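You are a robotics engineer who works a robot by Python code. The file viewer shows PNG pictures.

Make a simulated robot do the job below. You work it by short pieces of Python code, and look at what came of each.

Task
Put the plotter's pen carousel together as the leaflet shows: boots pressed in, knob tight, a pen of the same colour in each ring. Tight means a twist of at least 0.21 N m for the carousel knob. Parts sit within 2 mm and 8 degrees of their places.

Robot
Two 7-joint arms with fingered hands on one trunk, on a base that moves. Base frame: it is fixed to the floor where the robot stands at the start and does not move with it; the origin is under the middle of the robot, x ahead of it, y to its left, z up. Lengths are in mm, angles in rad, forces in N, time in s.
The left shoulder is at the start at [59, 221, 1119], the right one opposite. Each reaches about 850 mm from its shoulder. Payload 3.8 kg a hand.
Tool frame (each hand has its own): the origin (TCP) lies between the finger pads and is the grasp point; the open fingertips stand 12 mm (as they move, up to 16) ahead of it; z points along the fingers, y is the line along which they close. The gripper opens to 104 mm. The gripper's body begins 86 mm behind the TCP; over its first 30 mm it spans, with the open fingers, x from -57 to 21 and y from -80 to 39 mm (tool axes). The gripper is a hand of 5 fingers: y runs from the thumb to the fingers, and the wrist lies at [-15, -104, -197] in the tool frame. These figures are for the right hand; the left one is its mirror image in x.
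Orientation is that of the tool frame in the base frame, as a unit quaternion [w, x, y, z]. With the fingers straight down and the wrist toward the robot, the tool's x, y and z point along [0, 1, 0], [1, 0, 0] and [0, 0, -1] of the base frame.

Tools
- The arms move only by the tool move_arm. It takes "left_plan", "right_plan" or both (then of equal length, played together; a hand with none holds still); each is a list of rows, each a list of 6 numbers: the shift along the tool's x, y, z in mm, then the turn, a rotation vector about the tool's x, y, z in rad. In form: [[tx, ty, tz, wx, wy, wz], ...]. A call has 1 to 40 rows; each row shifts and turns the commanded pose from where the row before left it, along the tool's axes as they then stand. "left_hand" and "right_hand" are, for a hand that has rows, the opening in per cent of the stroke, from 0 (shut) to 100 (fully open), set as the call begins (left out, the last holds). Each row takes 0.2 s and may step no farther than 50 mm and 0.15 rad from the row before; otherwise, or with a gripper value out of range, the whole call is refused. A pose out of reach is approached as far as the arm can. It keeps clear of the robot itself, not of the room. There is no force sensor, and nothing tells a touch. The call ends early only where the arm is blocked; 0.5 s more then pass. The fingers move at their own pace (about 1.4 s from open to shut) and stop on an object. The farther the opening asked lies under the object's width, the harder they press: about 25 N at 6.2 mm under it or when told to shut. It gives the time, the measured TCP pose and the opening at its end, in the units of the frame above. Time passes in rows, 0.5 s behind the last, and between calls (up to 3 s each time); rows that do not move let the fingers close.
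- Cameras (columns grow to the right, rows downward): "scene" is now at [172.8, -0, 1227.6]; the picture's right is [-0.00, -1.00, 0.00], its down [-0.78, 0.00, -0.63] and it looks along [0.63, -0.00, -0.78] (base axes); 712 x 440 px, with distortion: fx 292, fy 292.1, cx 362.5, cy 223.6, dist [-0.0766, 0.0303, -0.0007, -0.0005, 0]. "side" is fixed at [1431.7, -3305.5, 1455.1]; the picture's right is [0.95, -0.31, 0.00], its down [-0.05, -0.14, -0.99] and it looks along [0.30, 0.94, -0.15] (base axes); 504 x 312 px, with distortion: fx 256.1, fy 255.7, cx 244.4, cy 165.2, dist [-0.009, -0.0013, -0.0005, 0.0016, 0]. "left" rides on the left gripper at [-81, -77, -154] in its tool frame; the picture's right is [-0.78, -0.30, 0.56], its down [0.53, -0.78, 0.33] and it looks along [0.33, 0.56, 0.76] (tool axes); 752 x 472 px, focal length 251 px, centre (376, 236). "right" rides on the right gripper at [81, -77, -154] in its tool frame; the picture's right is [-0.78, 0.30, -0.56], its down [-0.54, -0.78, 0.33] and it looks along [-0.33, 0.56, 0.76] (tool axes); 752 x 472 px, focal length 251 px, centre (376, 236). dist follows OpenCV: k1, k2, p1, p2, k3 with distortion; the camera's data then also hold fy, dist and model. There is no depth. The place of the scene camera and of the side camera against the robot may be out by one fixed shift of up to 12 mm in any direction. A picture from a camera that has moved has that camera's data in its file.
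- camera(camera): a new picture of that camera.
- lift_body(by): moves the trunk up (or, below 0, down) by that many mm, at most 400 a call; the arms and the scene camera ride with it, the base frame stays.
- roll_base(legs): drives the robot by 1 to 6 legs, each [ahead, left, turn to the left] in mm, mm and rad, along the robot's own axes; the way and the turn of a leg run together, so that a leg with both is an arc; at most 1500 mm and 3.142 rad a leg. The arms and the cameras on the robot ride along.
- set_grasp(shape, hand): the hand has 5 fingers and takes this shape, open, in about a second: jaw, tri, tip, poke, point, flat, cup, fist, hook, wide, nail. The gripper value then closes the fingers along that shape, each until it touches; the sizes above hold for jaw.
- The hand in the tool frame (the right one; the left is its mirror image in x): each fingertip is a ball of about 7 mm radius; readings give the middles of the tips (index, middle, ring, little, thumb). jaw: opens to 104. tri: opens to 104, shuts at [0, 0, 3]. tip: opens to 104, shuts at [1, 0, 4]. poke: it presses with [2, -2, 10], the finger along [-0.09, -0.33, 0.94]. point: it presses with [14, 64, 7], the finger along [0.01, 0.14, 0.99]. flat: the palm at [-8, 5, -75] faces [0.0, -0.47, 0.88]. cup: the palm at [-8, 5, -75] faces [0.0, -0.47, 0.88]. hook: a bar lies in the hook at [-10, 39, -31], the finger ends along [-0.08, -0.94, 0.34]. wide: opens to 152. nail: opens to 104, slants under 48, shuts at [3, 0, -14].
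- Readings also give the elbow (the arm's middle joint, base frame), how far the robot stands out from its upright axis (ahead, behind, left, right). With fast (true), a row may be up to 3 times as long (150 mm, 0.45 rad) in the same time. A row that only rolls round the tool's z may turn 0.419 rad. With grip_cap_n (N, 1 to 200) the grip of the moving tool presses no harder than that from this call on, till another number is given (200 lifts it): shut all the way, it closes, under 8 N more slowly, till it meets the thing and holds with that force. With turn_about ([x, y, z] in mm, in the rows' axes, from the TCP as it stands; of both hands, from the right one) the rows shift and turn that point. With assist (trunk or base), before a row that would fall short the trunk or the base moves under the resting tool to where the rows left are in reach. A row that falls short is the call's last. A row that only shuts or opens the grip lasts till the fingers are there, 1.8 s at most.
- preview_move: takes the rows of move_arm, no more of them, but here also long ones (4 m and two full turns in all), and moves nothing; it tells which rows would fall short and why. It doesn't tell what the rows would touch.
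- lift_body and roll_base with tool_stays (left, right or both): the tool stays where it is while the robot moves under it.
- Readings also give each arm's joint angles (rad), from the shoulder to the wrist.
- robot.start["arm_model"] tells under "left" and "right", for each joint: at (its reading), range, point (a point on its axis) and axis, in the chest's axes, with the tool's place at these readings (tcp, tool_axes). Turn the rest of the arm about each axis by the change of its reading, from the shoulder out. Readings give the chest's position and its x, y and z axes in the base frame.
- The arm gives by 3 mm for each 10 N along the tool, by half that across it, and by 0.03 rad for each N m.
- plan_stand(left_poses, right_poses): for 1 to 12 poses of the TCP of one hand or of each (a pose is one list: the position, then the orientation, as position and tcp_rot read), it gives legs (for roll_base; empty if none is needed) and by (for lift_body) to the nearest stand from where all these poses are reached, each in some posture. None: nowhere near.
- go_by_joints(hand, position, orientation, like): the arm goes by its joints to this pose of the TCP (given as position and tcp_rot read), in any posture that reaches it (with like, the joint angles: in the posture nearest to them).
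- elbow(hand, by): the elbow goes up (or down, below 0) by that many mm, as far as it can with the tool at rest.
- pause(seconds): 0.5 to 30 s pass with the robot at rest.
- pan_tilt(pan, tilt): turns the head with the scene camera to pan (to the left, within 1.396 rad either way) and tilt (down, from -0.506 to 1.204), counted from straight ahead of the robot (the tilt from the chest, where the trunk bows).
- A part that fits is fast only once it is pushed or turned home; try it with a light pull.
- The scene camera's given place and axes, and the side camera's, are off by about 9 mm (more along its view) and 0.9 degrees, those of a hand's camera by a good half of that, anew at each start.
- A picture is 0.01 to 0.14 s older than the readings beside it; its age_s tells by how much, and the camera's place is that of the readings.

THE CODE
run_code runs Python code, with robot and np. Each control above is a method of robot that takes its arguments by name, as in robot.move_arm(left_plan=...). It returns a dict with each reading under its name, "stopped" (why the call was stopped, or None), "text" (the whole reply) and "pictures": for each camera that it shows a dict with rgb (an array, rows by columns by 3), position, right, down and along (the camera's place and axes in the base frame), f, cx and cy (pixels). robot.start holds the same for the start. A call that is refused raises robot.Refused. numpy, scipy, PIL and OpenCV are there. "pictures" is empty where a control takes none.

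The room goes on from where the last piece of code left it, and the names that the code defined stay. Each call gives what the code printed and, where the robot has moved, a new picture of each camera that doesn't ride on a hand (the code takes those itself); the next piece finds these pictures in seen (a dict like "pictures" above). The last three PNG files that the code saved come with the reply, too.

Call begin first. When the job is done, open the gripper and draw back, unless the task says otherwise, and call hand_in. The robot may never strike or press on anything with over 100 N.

Request:
begin()

```text
The code runs in /workdir/runs/start0.
time_s: 0.0
left_position: [514.7, 297.0, 1111.3]
left_tcp_rot: [0.0, 0.707, 0.707, -0.001]
left_opening: 103.5
left_shape: jaw
left_fingertips: [[-5.6, 58.1, 2.9], [11.3, 59.5, 4.5], [28.1, 60.2, -0.6], [42.2, 56.6, -19.3], [-0.4, -58.7, 1.6]]
left_joint angles: [1.232, 0.812, -0.265, 1.906, 0.958, -1.993, 0.466]
left_elbow: [253.9, 427.6, 1044.4]
right_position: [468.5, -164.8, 1108.3]
right_tcp_rot: [-0.001, 0.707, 0.708, -0.001]
right_opening: 103.7
right_shape: jaw
right_fingertips: [[5.8, 58.1, 3.0], [-11.0, 59.3, 4.1], [-28.3, 59.8, 0.0], [-43.8, 56.5, -19.1], [0.0, -59.4, 1.9]]
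right_joint angles: [1.616, 0.866, -0.817, 2.107, -1.934, 1.895, -2.145]
right_elbow: [266.2, -432.8, 1109.8]
trunk travel left (down, up): [-200.0, 256.0]
robot x, y, heading: [-0.3, 1.3, -0.001]
stands out: [590.0, 331.0, 506.0, 506.0]
chest position: [22.0, 1.0, 1125.7]
chest axes: [[0.9851, 0.0, -0.1722], [0.0, 1.0, 0.0], [0.1722, 0.0, 0.9851]]
head pan, tilt: [0.0, 0.717]
at 0 s; pictures: scene, side
```

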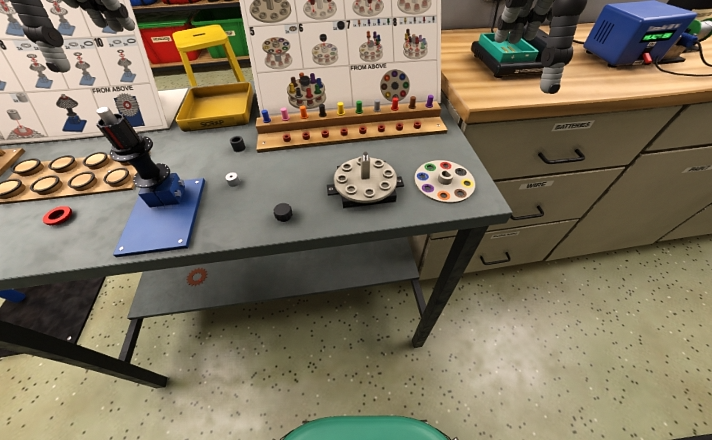

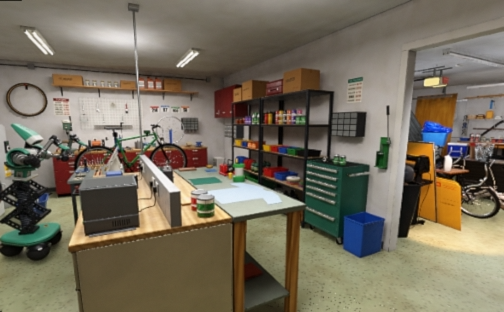

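```python
import numpy as np, cv2
from PIL import Image
print(robot.start.keys())
print(robot.start['arm_model'])
def save(p,name,scale=1,crop=None):
    im=p['rgb'] if isinstance(p,dict) else p
    if crop: im=im[crop[1]:crop[3],crop[0]:crop[2]]
    if scale!=1: im=cv2.resize(im,None,fx=scale,fy=scale,interpolation=cv2.INTER_CUBIC)
    Image.fromarray(im).save(name)
p=robot.start['pictures']['scene']
print({k:v for k,v in p.items() if k!='rgb'})
save(p,'a.png',4,(200,80,500,240))
r=robot.pan_tilt(pan=0,tilt=0.4)
print(r['text'])
print(r['pictures'].keys())
p=robot.camera(camera='scene')['pictures']['scene']
save(p,'b.png',2)
for h in ['right']:
    q=robot.camera(camera=h)['pictures'][h]
    print({k:v for k,v in q.items() if k!='rgb'})
    save(q,'c.png',2)
```

```text
dict_keys(['stopped', 'text', 'time_s', 'left_position', 'left_tcp_rot', 'left_opening', 'left_shape', 'left_fingertips', 'left_joint angles', 'left_elbow', 'right_position', 'right_tcp_rot', 'right_opening', 'right_shape', 'right_fingertips', 'right_joint angles', 'right_elbow', 'trunk travel left (down, up)', 'robot x, y, heading', 'stands out', 'chest position', 'chest axes', 'head pan, tilt', 'pictures', 'arm_model'])
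{'left': {'at': [1.2329, 0.81088, -0.26512, 1.90625, 0.95766, -1.99352, 0.46548], 'range': [[-1.15192, 2.96706], [-0.40143, 2.56563], [-2.56563, 2.56563], [0.03491, 2.51327], [-2.86234, 2.86234], [-2.00713, 2.00713], [-3.00197, 3.00197]], 'point': [[39.6, 152.1, 0.2], [39.6, 221.1, 0.2], [96.6, 284.6, -19.8], [244.2, 427.4, -41.3], [294.2, 403.0, 52.4], [351.5, 311.7, 247.7], [391.7, 311.7, 210.1]], 'axis': [[0.0, -1.0, 0.0], [0.3312, 0.0, 0.9436], [-0.65, -0.7249, 0.2281], [0.5733, -0.6648, -0.479], [-0.2571, 0.4091, -0.8755], [-0.3064, -0.8937, -0.3277], [-0.7304, -0.0001, 0.6831]], 'slides': [False, False, False, False, False, False, False], 'tcp': [488.4, 296.7, 71.4], 'tool_axes': [[-0.0002, 1.0, -0.0001], [0.9851, 0.0003, 0.1722], [0.1722, -0.0001, -0.9851]]}, 'right': {'at': [1.61617, 0.86481, -0.81699, 2.10696, -1.934, 1.89613, -2.14536], 'range': [[-1.15192, 2.96706], [-0.40143, 2.56563], [-2.56563, 2.56563], [0.03491, 2.51327], [-2.86234, 2.86234], [-2.00713, 2.00713], [-3.00197, 3.00197]], 'point': [[39.7, -152.1, 0.2], [39.7, -221.1, 0.2], [96.4, -287.8, 2.8], [244.4, -429.4, 29.8], [281.2, -358.1, 103.7], [307.7, -180.7, 236.2], [347.8, -180.7, 198.6]], 'axis': [[0.0, -1.0, 0.0], [0.0456, 0.0, -0.999], [0.6481, -0.761, 0.0296], [-0.5535, -0.4441, 0.7046], [0.1186, 0.7954, 0.5944], [-0.574, 0.5434, -0.6126], [0.7298, 0.0002, -0.6836]], 'slides': [False, False, False, False, False, False, False], 'tcp': [444.4, -165.7, 59.8], 'tool_axes': [[-0.0003, 1.0, 0.0001], [0.9852, 0.0003, 0.1715], [0.1715, 0.0001, -0.9852]]}}
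{'position': array([ 172.8,   -0. , 1227.6]), 'right': array([-8.e-04, -1.e+00,  2.e-04]), 'down': array([-7.775e-01,  5.000e-04, -6.288e-01]), 'along': array([ 6.288e-01, -6.000e-04, -7.775e-01]), 'f': 292.0, 'cx': 362.5, 'cy': 223.6, 'fy': 292.1, 'dist': array([-0.0766,  0.0303, -0.0007, -0.0005,  0.    ]), 'model': 'radial', 'age_s': 0.101}
time_s: 1.2
left_position: [514.7, 297.0, 1111.3]
left_tcp_rot: [0.0, 0.707, 0.707, -0.001]
left_opening: 103.5
left_shape: jaw
left_fingertips: [[-5.6, 58.1, 2.9], [11.3, 59.5, 4.5], [28.1, 60.2, -0.6], [42.2, 56.6, -19.3], [-0.4, -58.7, 1.6]]
left_joint angles: [1.232, 0.812, -0.265, 1.906, 0.958, -1.993, 0.466]
left_elbow: [253.9, 427.6, 1044.4]
right_position: [468.5, -164.8, 1108.3]
right_tcp_rot: [-0.001, 0.707, 0.708, -0.001]
right_opening: 103.7
right_shape: jaw
right_fingertips: [[5.8, 58.1, 3.0], [-11.0, 59.3, 4.1], [-28.3, 59.8, 0.0], [-43.8, 56.5, -19.1], [0.0, -59.4, 1.9]]
right_joint angles: [1.616, 0.864, -0.817, 2.107, -1.934, 1.895, -2.145]
right_elbow: [266.2, -432.8, 1109.8]
trunk travel left (down, up): [-200.0, 256.0]
robot x, y, heading: [-0.3, 1.3, -0.001]
stands out: [590.0, 331.0, 506.0, 506.0]
chest position: [22.0, 1.0, 1125.7]
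chest axes: [[0.9851, 0.0, -0.1722], [0.0, 1.0, 0.0], [0.1722, 0.0, 0.9851]]
head pan, tilt: [0.0, 0.401]
dict_keys([])
{'position': array([ 390.7,  -85.1, 1262.7]), 'right': array([ 0.2963, -0.7758,  0.557 ]), 'down': array([-0.7771, -0.535 , -0.3318]), 'along': array([ 0.5554, -0.3346, -0.7613]), 'f': 251.2, 'cx': 376.0, 'cy': 236.0, 'age_s': 0.076}
at 1 s; pictures: scene, side, a.png, b.png, c.png
```

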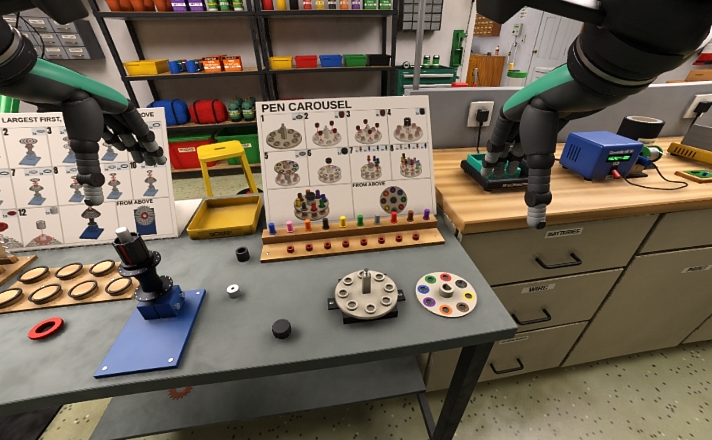

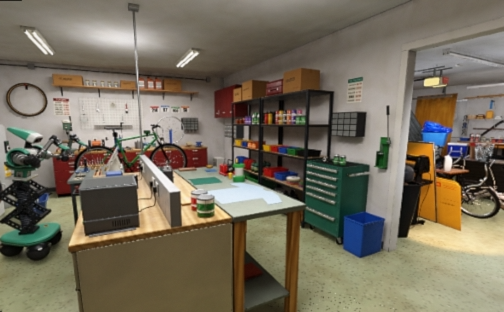

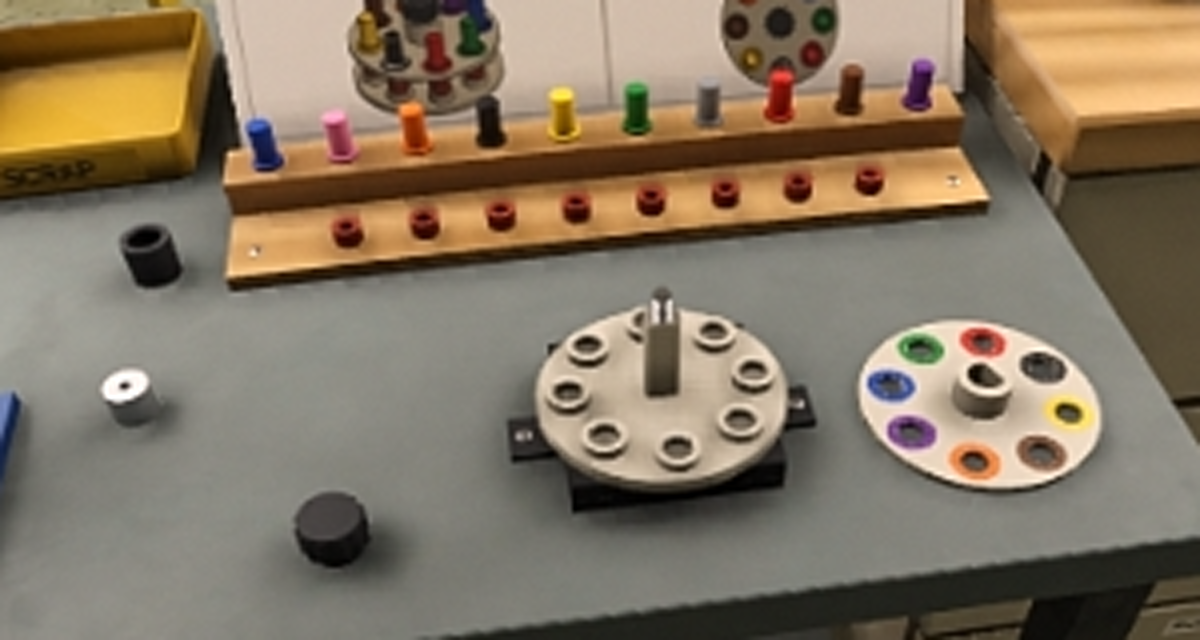

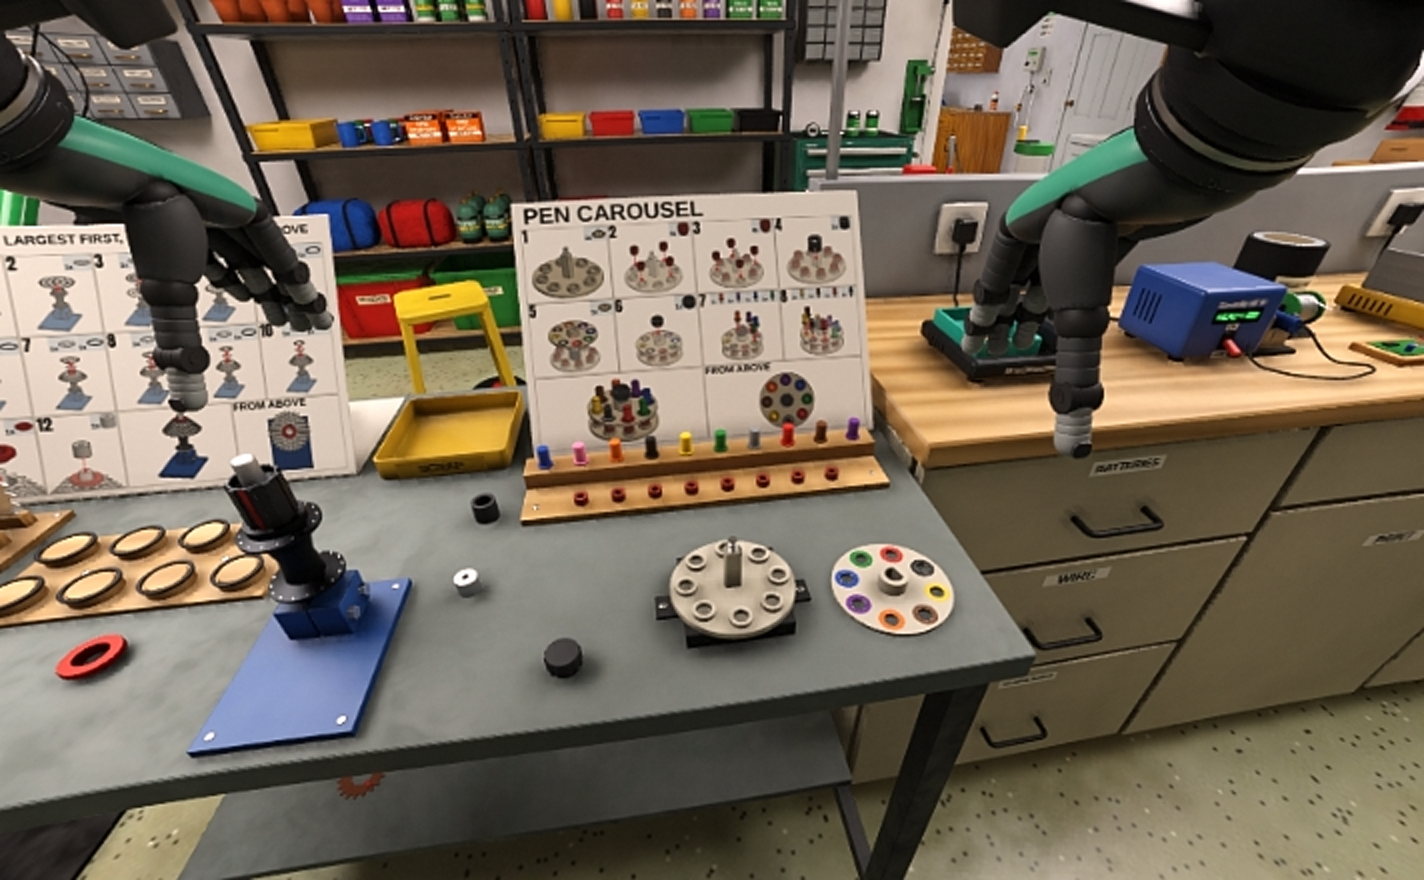

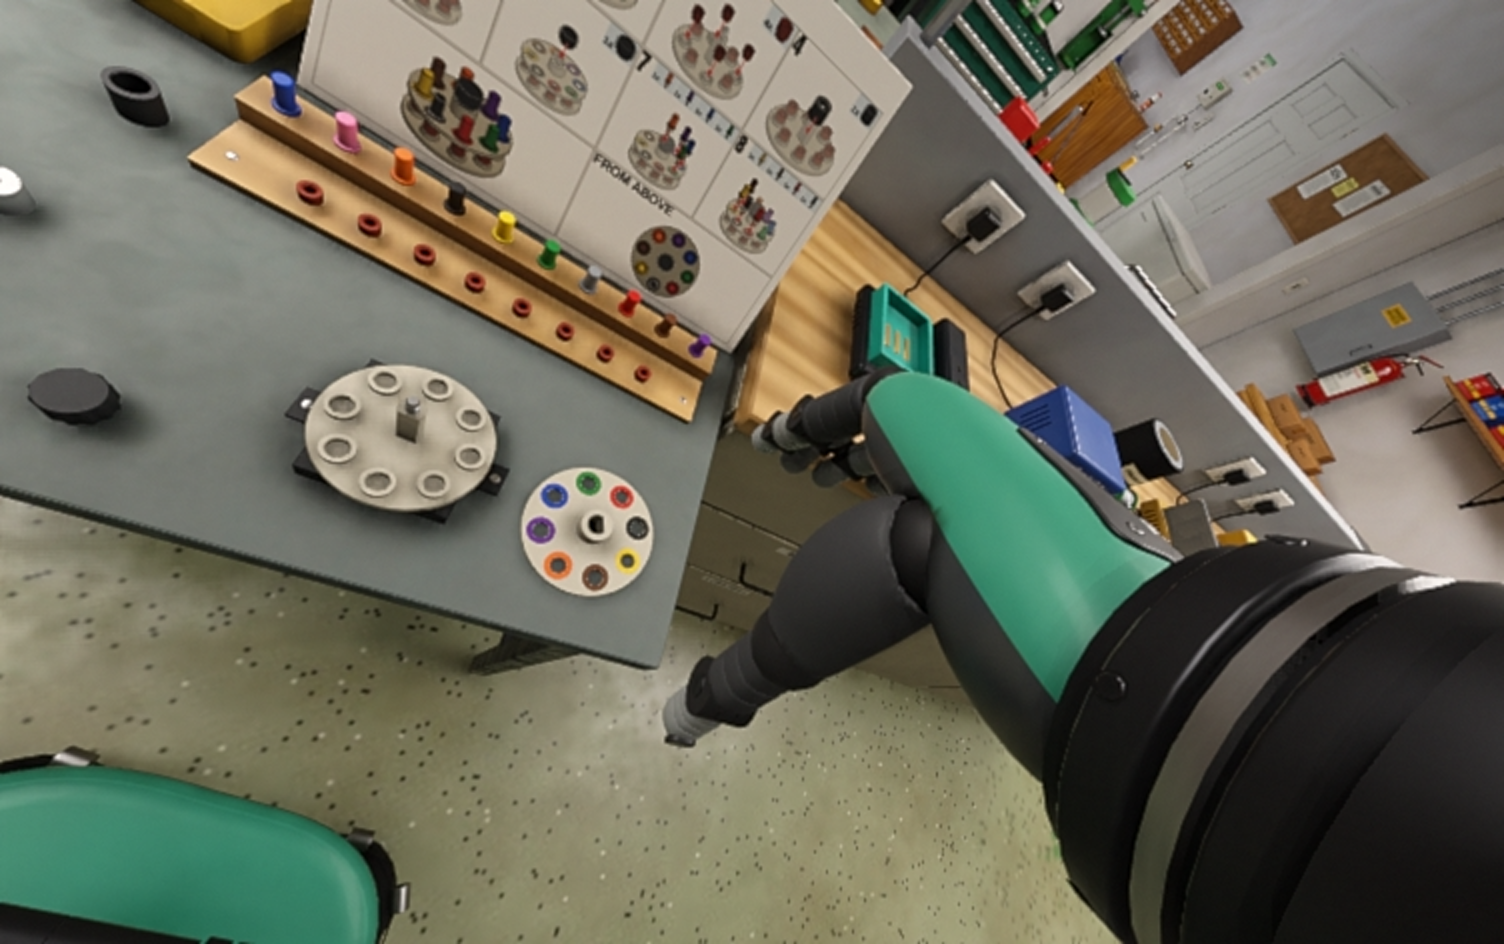

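```python
from scipy.spatial.transform import Rotation as Rot
import pickle, time
def ray(p,u,v):
    if 'dist' in p and p['dist'] is not None:
        K=np.array([[p['f'],0,p['cx']],[0,p.get('fy',p['f']),p['cy']],[0,0,1]])
        x,y=cv2.undistortPoints(np.array([[[u,v]]],float),K,np.array(p['dist']))[0,0]
    else:
        x,y=(u-p['cx'])/p['f'],(v-p['cy'])/p['f']
    d=np.array(p['right'])*x+np.array(p['down'])*y+np.array(p['along'])
    return np.array(p['position'],float),d/np.linalg.norm(d)
def proj(p,X):
    X=np.atleast_2d(np.array(X,float))-np.array(p['position'])
    c=np.stack([X@p['right'],X@p['down'],X@p['along']],1)
    if 'dist' in p and p['dist'] is not None:
        K=np.array([[p['f'],0,p['cx']],[0,p.get('fy',p['f']),p['cy']],[0,0,1]])
        return cv2.projectPoints(c,np.zeros(3),np.zeros(3),K,np.array(p['dist']))[0][:,0]
    return c[:,:2]/c[:,2:]*p['f']+[p['cx'],p['cy']]
def onz(p,u,v,z):
    o,d=ray(p,u,v); return o+d*(z-o[2])/d[2]
def tri(obs):
    A=np.zeros((3,3));b=np.zeros(3)
    for p,u,v in obs:
        o,d=ray(p,u,v);M=np.eye(3)-np.outer(d,d);A+=M;b+=M@o
    X=np.linalg.solve(A,b)
    return X,[np.round(proj(p,X)[0]-[u,v],1).tolist() for p,u,v in obs]
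s0=robot.start['pictures']['scene']; s1=p; r0=q
np.set_printoptions(precision=1,suppress=True,linewidth=160)
pts={'knob':((283,211),(563/2,654/2),(72/2,392/2)),
'spacer':((236.5,140),(484/2,501/2),(131/2,82/2)),
'disc':((446,173.5),(894/2,573/2),(596/2,525/2)),
'post':((365,153),(733/2,540/2),(412/2,403/2)),
'boot0':((287,136.5),(581/2,496/2),(309/2,190/2)),
'boot7':((417.5,123.5),(831/2,471/2),(642/2,372/2)),
'pen0':((264.5,111),(543/2,448/2),(282/2,77/2)),
'pen9':((430.5,96),(854/2,420/2),(704/2,339/2)),
'corner':((512,212),(1035/2,654/2),(657/2,665/2)),
'leafbr':((441,102),(874/2,428/2),(730/2,352/2)),
}
for k,(a,b,c) in pts.items():
    print(k,tri([(s0,*a),(s1,*b),(r0,*c)]))
```

```text
knob (array([460.9, 116.7, 902.1]), [[1.2, -0.3], [0.9, 2.0], [-3.7, -3.8]])
spacer (array([629.8, 231.1, 909.6]), [[1.7, 0.2], [0.8, 2.1], [-4.7, -6.9]])
disc (array([ 526.9, -136.5,  919.2]), [[1.7, -0.9], [-0.3, 1.4], [-0.8, -1.3]])
post (array([520.3,  -7.5, 961.6]), [[2.4, 0.2], [0.7, 1.4], [-3.0, -4.1]])
boot0 (array([635.7, 136.6, 911.7]), [[1.7, 0.2], [1.1, 2.1], [-3.6, -5.9]])
boot7 (array([ 658.3, -105.8,  926.5]), [[1.4, -0.7], [0.5, 1.5], [-1.1, -2.1]])
pen0 (array([677.9, 180.7, 939.4]), [[2.0, 0.5], [0.8, 2.1], [-3.9, -7.2]])
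pen9 (array([ 697.1, -131.1,  961.5]), [[1.8, -1.0], [0.2, 1.7], [-1.0, -2.2]])
corner (array([ 464.3, -231.3,  896.8]), [[0.6, -0.7], [-1.5, 0.7], [0.7, 0.6]])
leafbr (array([ 737.3, -164.4,  928.3]), [[1.5, -0.9], [-0.0, 1.4], [-0.7, -1.5]])
at 1 s; pictures: none, as the robot has not moved
```

```python
print(tri([(s1,856/2,190/2),(r0,912/2,87/2)]))
R0=np.array([[0,1,0],[1,0,0],[0,0,-1]],float).T
def q2R(q): return Rot.from_quat([q[1],q[2],q[3],q[0]]).as_matrix()
def R2q(R):
    q=Rot.from_matrix(R).as_quat(); return [float(q[3]),float(q[0]),float(q[1]),float(q[2])]
def Rz(a): return Rot.from_euler('z',a,degrees=True).as_matrix()
def Ry(a): return Rot.from_euler('y',a,degrees=True).as_matrix()
def Rx(a): return Rot.from_euler('x',a,degrees=True).as_matrix()
def ori(yaw=0,tilt=0,roll=0):
    # tilt>0: fingers lean forward
    return Rz(yaw)@Ry(-tilt)@Rx(roll)@R0
ST={}
def upd(r):
    for k,v in r.items():
        if k not in('pictures',): ST[k]=v
    return r
upd(r)
def pose(h): return np.array(ST[h+'_position'],float),q2R(ST[h+'_tcp_rot'])
CMD={h:pose(h) for h in('left','right')}
def mkrows(P,R,P1,R1,step=40,rstep=0.13,n=None):
    w=Rot.from_matrix(R.T@R1).as_rotvec()
    if n is None: n=int(max(1,np.ceil(np.linalg.norm(P1-P)/step),np.ceil(np.linalg.norm(w)/rstep)))
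    rows=[];Rc=R
    for i in range(n):
        rows.append([float(x) for x in list(Rc.T@((P1-P)/n))+list(w/n)])
        Rc=Rc@Rot.from_rotvec(w/n).as_matrix()
    return rows
def rep(h):
    P,R=pose(h);Pc,Rc=CMD[h]
    e=np.degrees(Rot.from_matrix(R@Rc.T).as_rotvec())
    print(h,'t',ST['time_s'],'P',P,'err',P-Pc,'rot err',np.round(e,2).tolist(),'open',ST[h+'_opening'],'stop',ST['stopped'])
def go(h,P1=None,R1=None,hand=None,step=40,rstep=0.13,n=None,quiet=False,**kw):
    P,R=CMD[h]
    P1=P.copy() if P1 is None else np.array(P1,float)
    R1=R if R1 is None else R1
    rows=mkrows(P,R,P1,R1,step,rstep,n)
    for i in range(0,len(rows),40):
        a={h+'_plan':rows[i:i+40]}
        if hand is not None: a[h+'_hand']=float(hand)
        r=upd(robot.move_arm(**a,**kw))
        if r['stopped']: break
    CMD[h]=(P1,R1)
    if not quiet or r['stopped']: rep(h)
    if r['stopped']:
        print(r['text'][:600]); CMD[h]=pose(h)
        raise RuntimeError('stopped')
    return r
def prev(h,P1,R1):
    P,R=CMD[h]
    rows=mkrows(P,R,np.array(P1,float),R1,48,0.145)
    r=robot.preview_move(**{h+'_plan':rows}); print(r['text']); return r
PICS=[]
def cam(c):
    r=upd(robot.camera(camera=c)); p=r['pictures'][c]
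    p['cam']=c; p['state']=dict(ST); p['id']=len(PICS); PICS.append(p); return p
prev('right',[620,-60,1080],ori(0,40))
```

```text
(array([ 781.1, -132. , 1164.3]), [[3.4, 2.7], [-0.5, -8.2]])
every row is in reach
right fingertips at the last pose, as now bent (base frame): [[666.0, -55.0, 1116.0], [668.0, -72.0, 1115.0], [665.0, -89.0, 1119.0], [651.0, -104.0, 1132.0], [576.0, -61.0, 1041.0]]
at 1 s; pictures: scene, side
```

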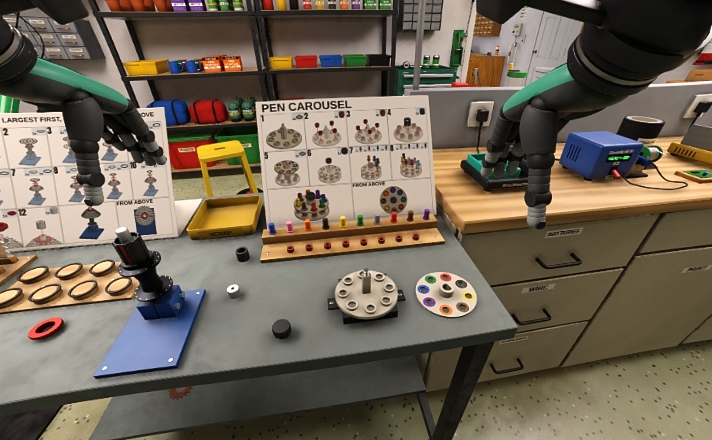

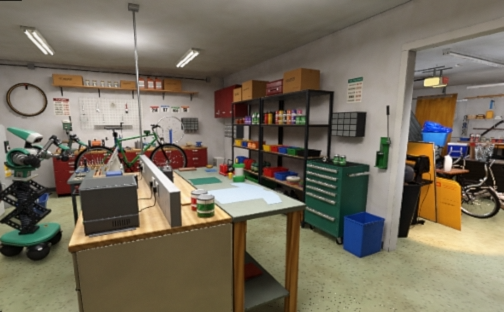

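```python
go('right',[620,-90,1070],ori(0,30))
a=cam('right'); save(a,'a.png',2)
print(ST['right_joint angles'],ST['right_elbow'])
```

```text
right t 2.7 P [ 620.4  -90.9 1071.8] err [ 0.4 -0.9  1.8] rot err [-0.21, -0.1, -0.14] open 103.4 stop None
[1.545, 0.693, -1.145, 1.962, -2.681, 1.408, -2.018] [298.8, -385.4, 1084.0]
at 3 s; pictures: scene, side, a.png
```

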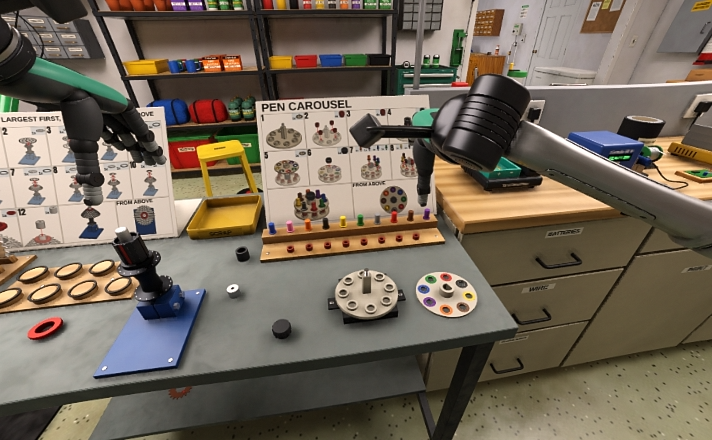

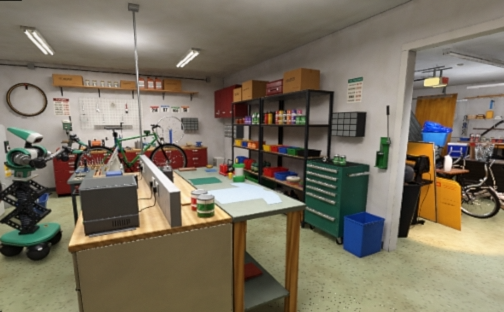

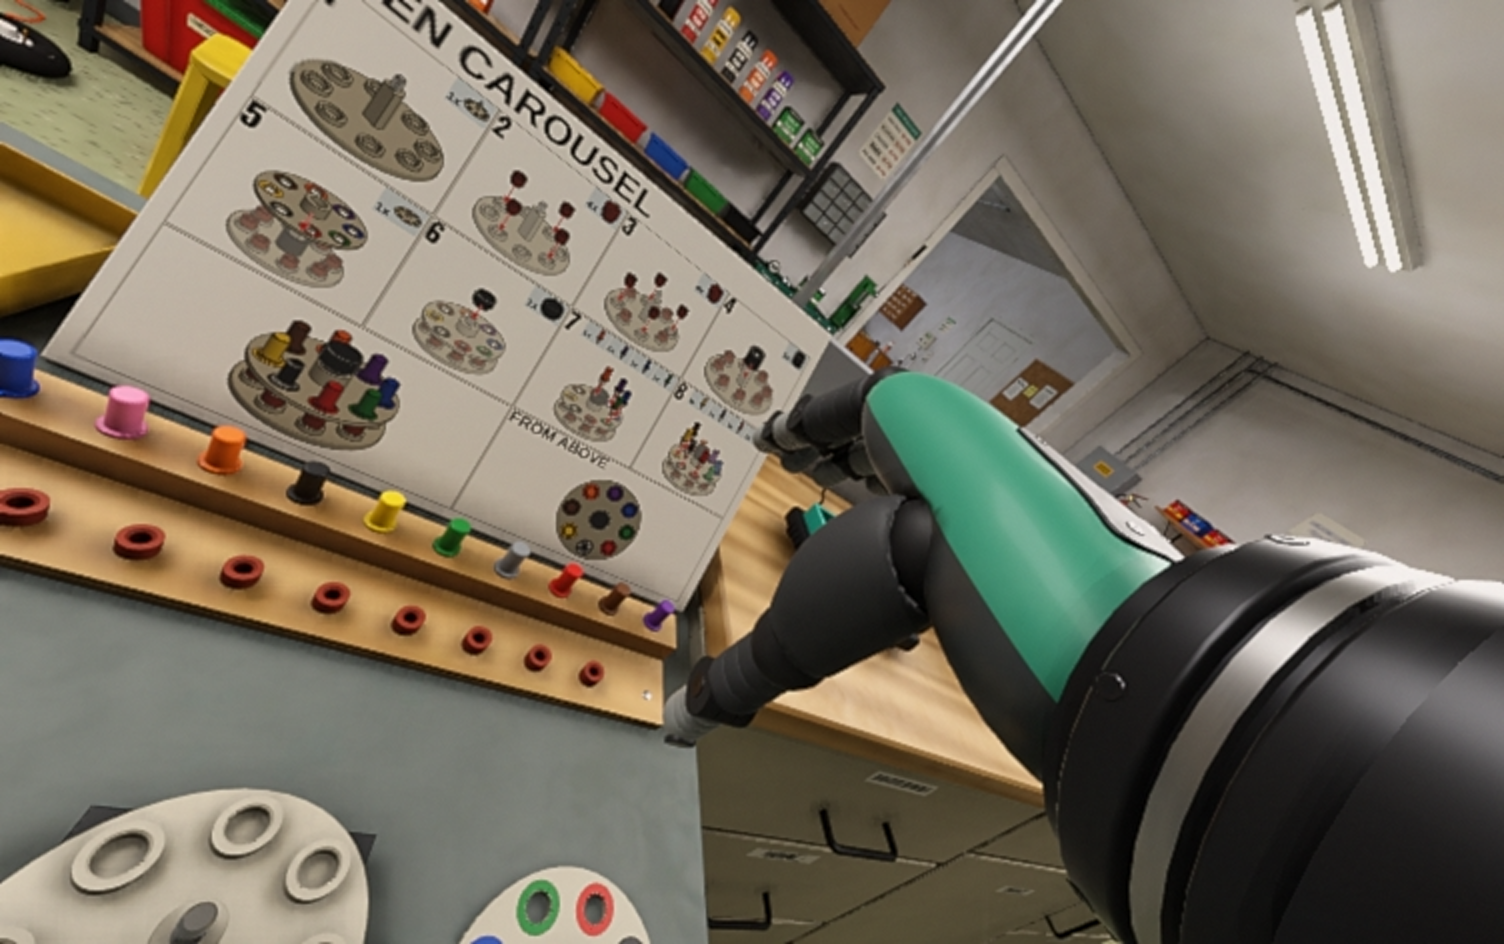

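```python
go('right',[660,-170,1065],ori(-35,30))
a=cam('right'); save(a,'a.png',2)
print(ST['right_joint angles'],ST['right_elbow'])
def rectify(p,O,U,V,w,h,res):
    uu,vv=np.meshgrid(np.arange(0,w,res),np.arange(0,h,res))
    X=np.array(O)+uu[...,None]*np.array(U)+vv[...,None]*np.array(V)
    uv=proj(p,X.reshape(-1,3)).reshape(uu.shape+(2,)).astype(np.float32)
    return cv2.remap(p['rgb'],uv[...,0],uv[...,1],cv2.INTER_CUBIC)
U=np.array([0.08,-1,0]);U/=np.linalg.norm(U);V=np.array([-0.25,-0.02,-1]);V/=np.linalg.norm(V)
save(rectify(a,[770,230,1190],U,V,420,320,0.28),'b.png')
```

```text
right t 4.1 P [ 660.3 -171.  1066.3] err [ 0.3 -1.   1.3] rot err [0.28, 0.09, 0.04] open 103.4 stop None
[1.778, 0.557, -1.429, 1.649, -2.714, 1.756, -1.658] [321.8, -348.6, 1131.0]
at 4 s; pictures: scene, side, a.png, b.png
```

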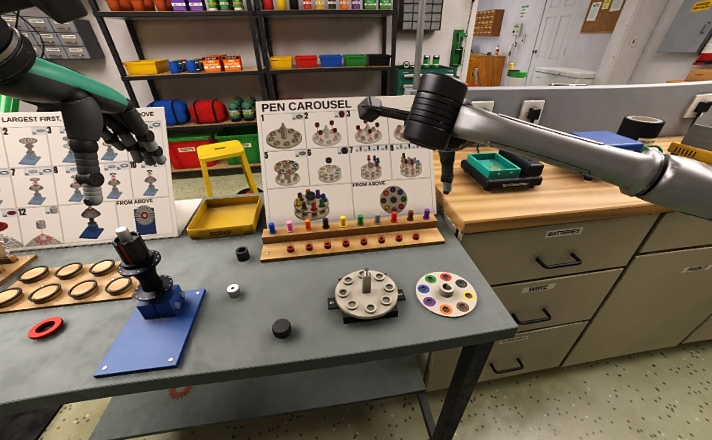

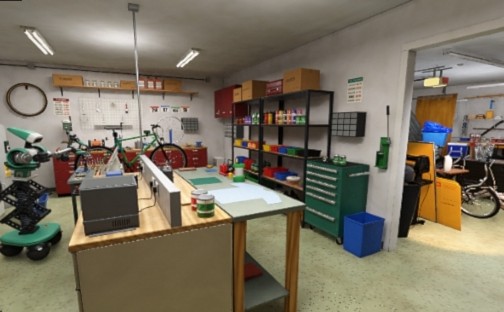

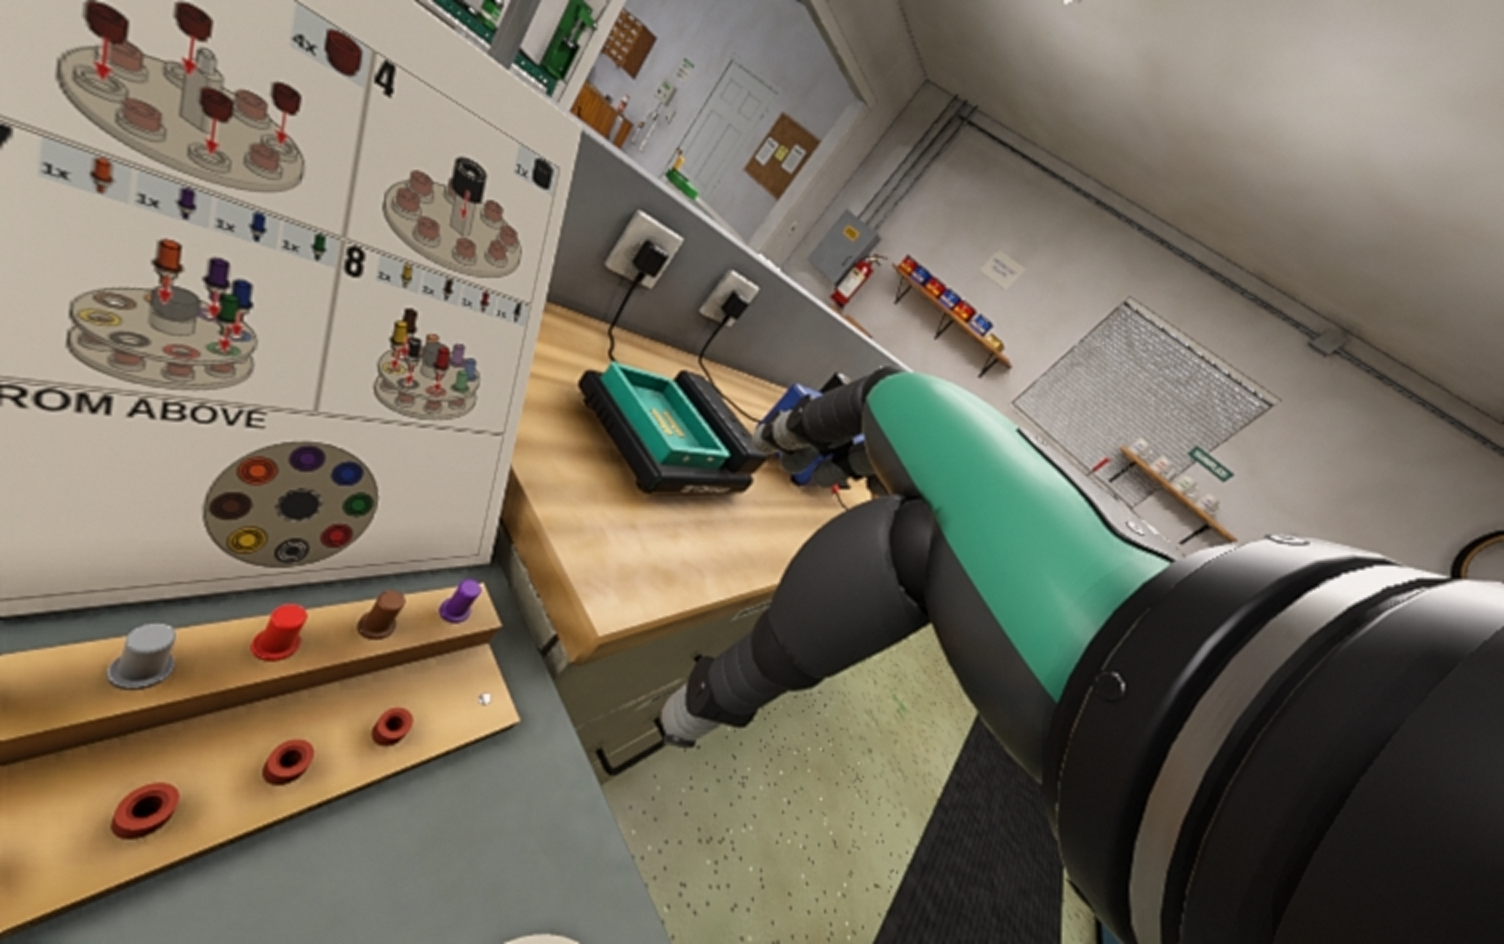

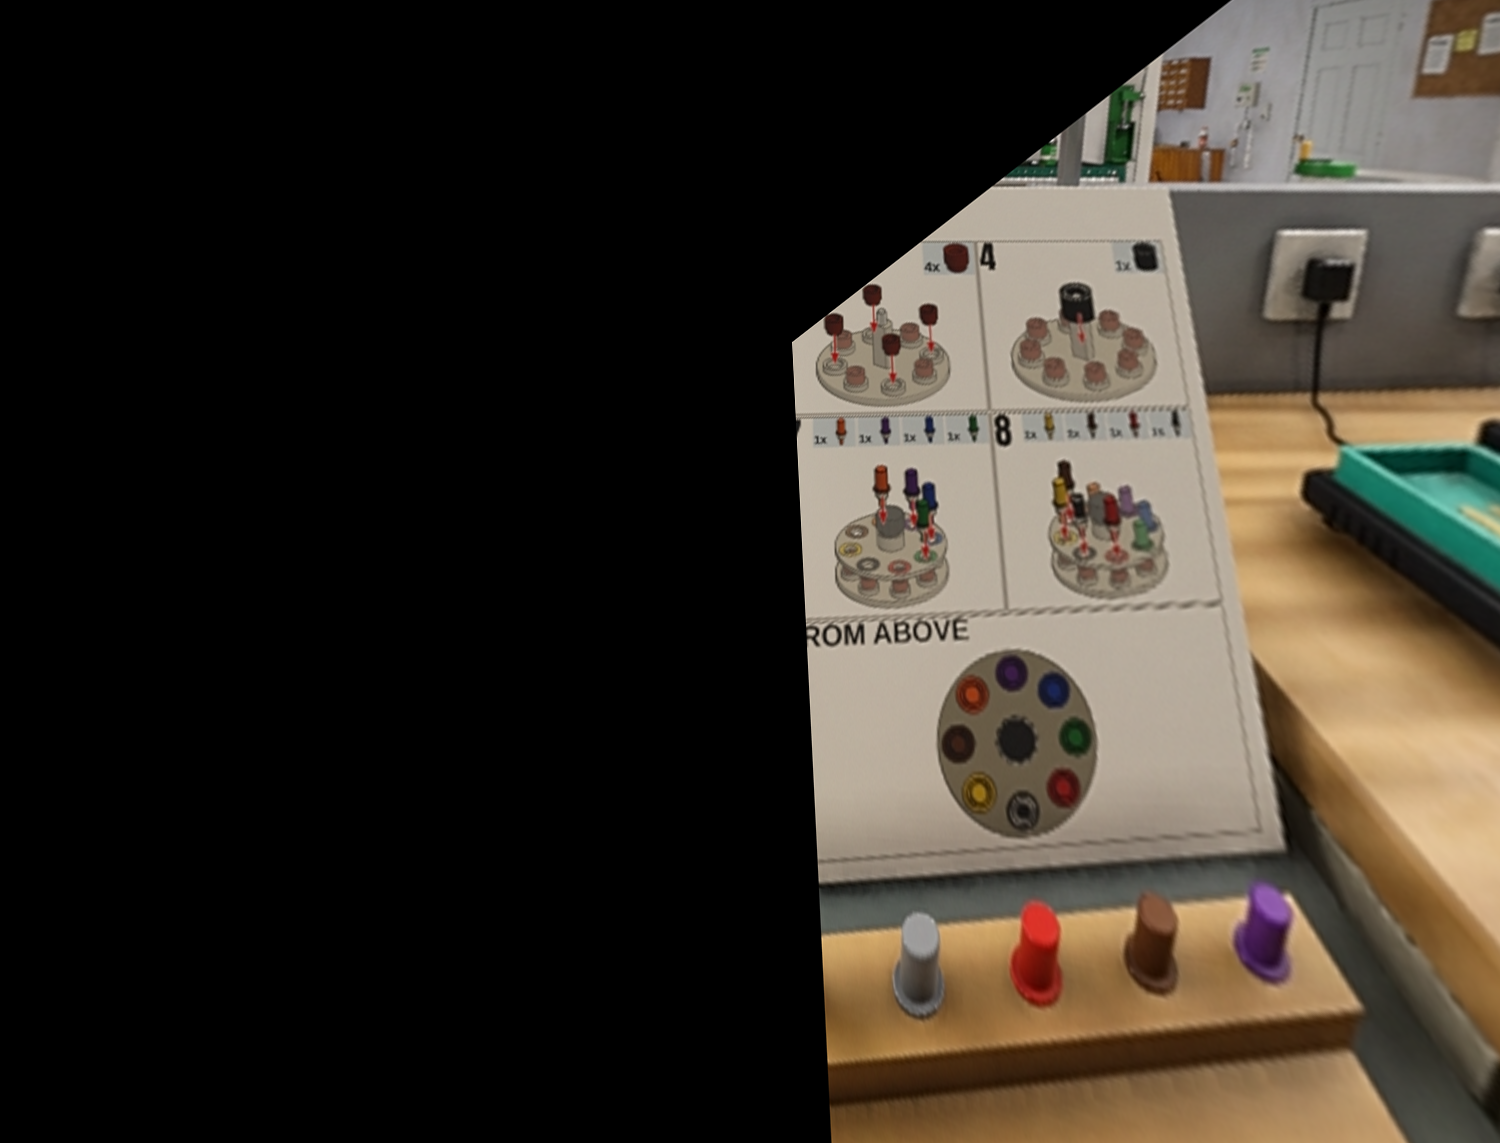

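```python
go('right',[640,0,1075],ori(-15,30))
a2=cam('right'); save(a2,'a.png',2)
print(ST['right_joint angles'],ST['right_elbow'])
save(rectify(a2,[770,230,1190],U,V,420,320,0.28),'b.png')
```

```text
right t 5.5 P [ 640.4   -0.8 1074.9] err [ 0.4 -0.8 -0.1] rot err [-0.17, -0.09, -0.11] open 103.4 stop None
[1.998, 0.284, -1.632, 1.6, -2.503, 1.578, -1.574] [340.4, -275.1, 1185.9]
at 5 s; pictures: scene, side, a.png, b.png
```

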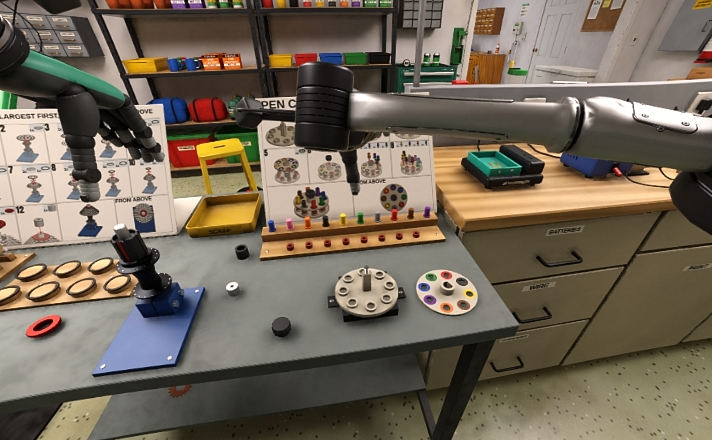

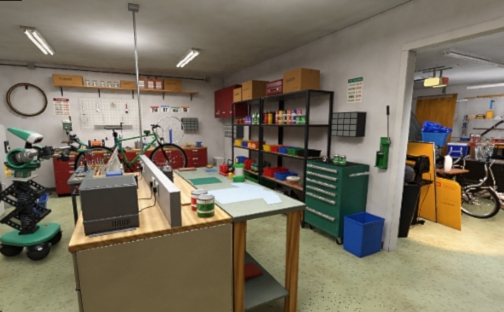

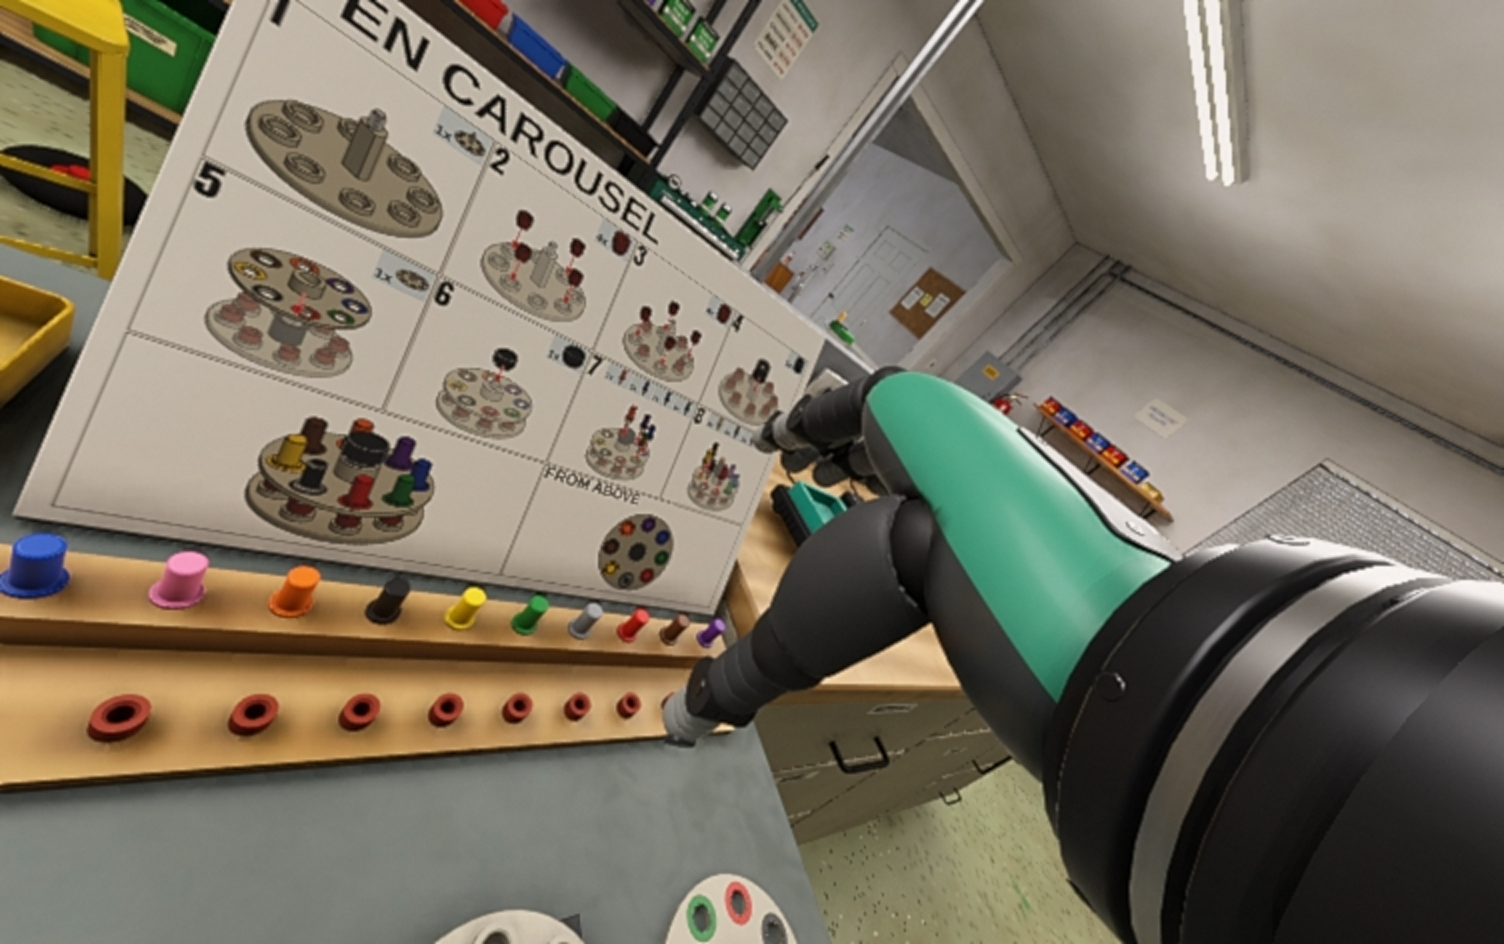

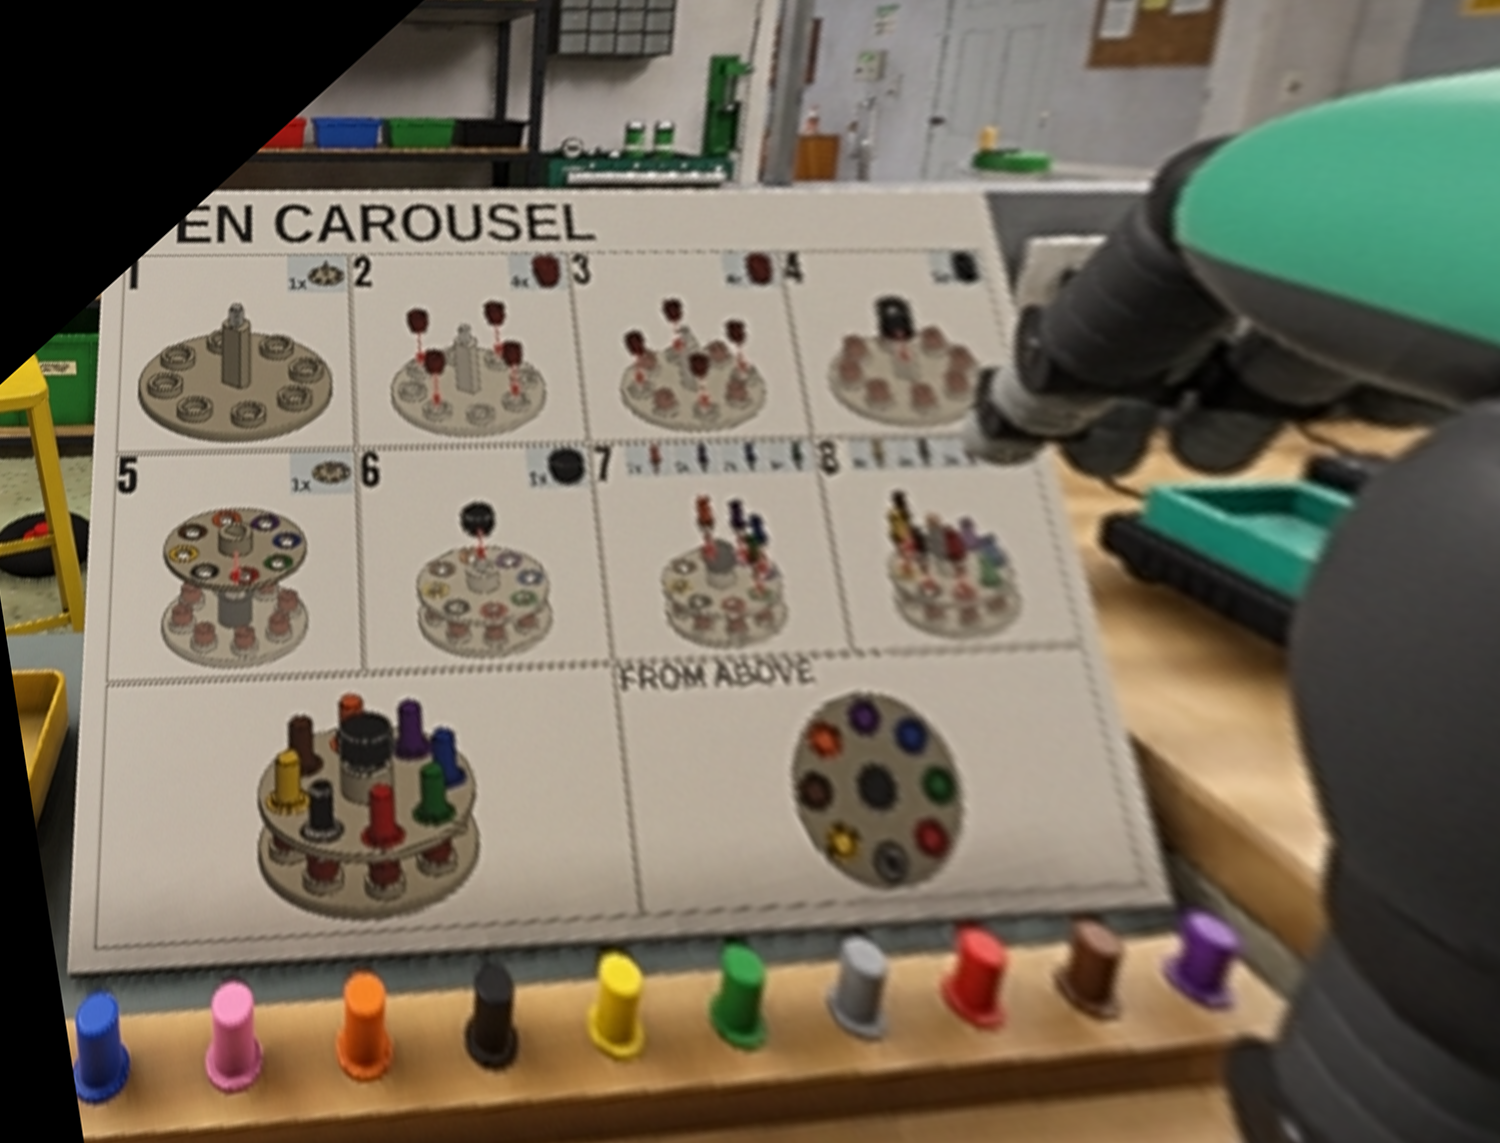

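```python
go('right',[560,-60,1075],ori(0,10))
CAL=[]
def shot(P,R,h='right'):
    go(h,P,R,quiet=True); robot.pause(seconds=0.5); p=cam(h); rep(h); CAL.append(p); return p
x=shot([560,-110,1030],ori(0,0)); save(x,'a.png',2)
x=shot([550,-190,1000],ori(0,0)); save(x,'b.png',2)
x=shot([500,-90,1020],ori(-30,5)); save(x,'c.png',2)
```

```text
right t 6.7 P [ 559.6  -61.5 1073.6] err [-0.4 -1.5 -1.4] rot err [0.23, -0.31, 0.18] open 103.4 stop None
right t 7.5 P [ 560.4 -110.9 1030.3] err [ 0.4 -0.9  0.3] rot err [0.32, -0.32, 0.16] open 103.4 stop None
right t 9.1 P [ 549.9 -190.  1000.7] err [-0.1  0.   0.7] rot err [0.24, -0.4, 0.08] open 103.4 stop None
right t 11.0 P [ 498.6  -90.4 1020.7] err [-1.4 -0.4  0.7] rot err [0.17, -0.34, -0.28] open 103.4 stop None
at 11 s; pictures: scene, side, a.png, b.png, c.png
```

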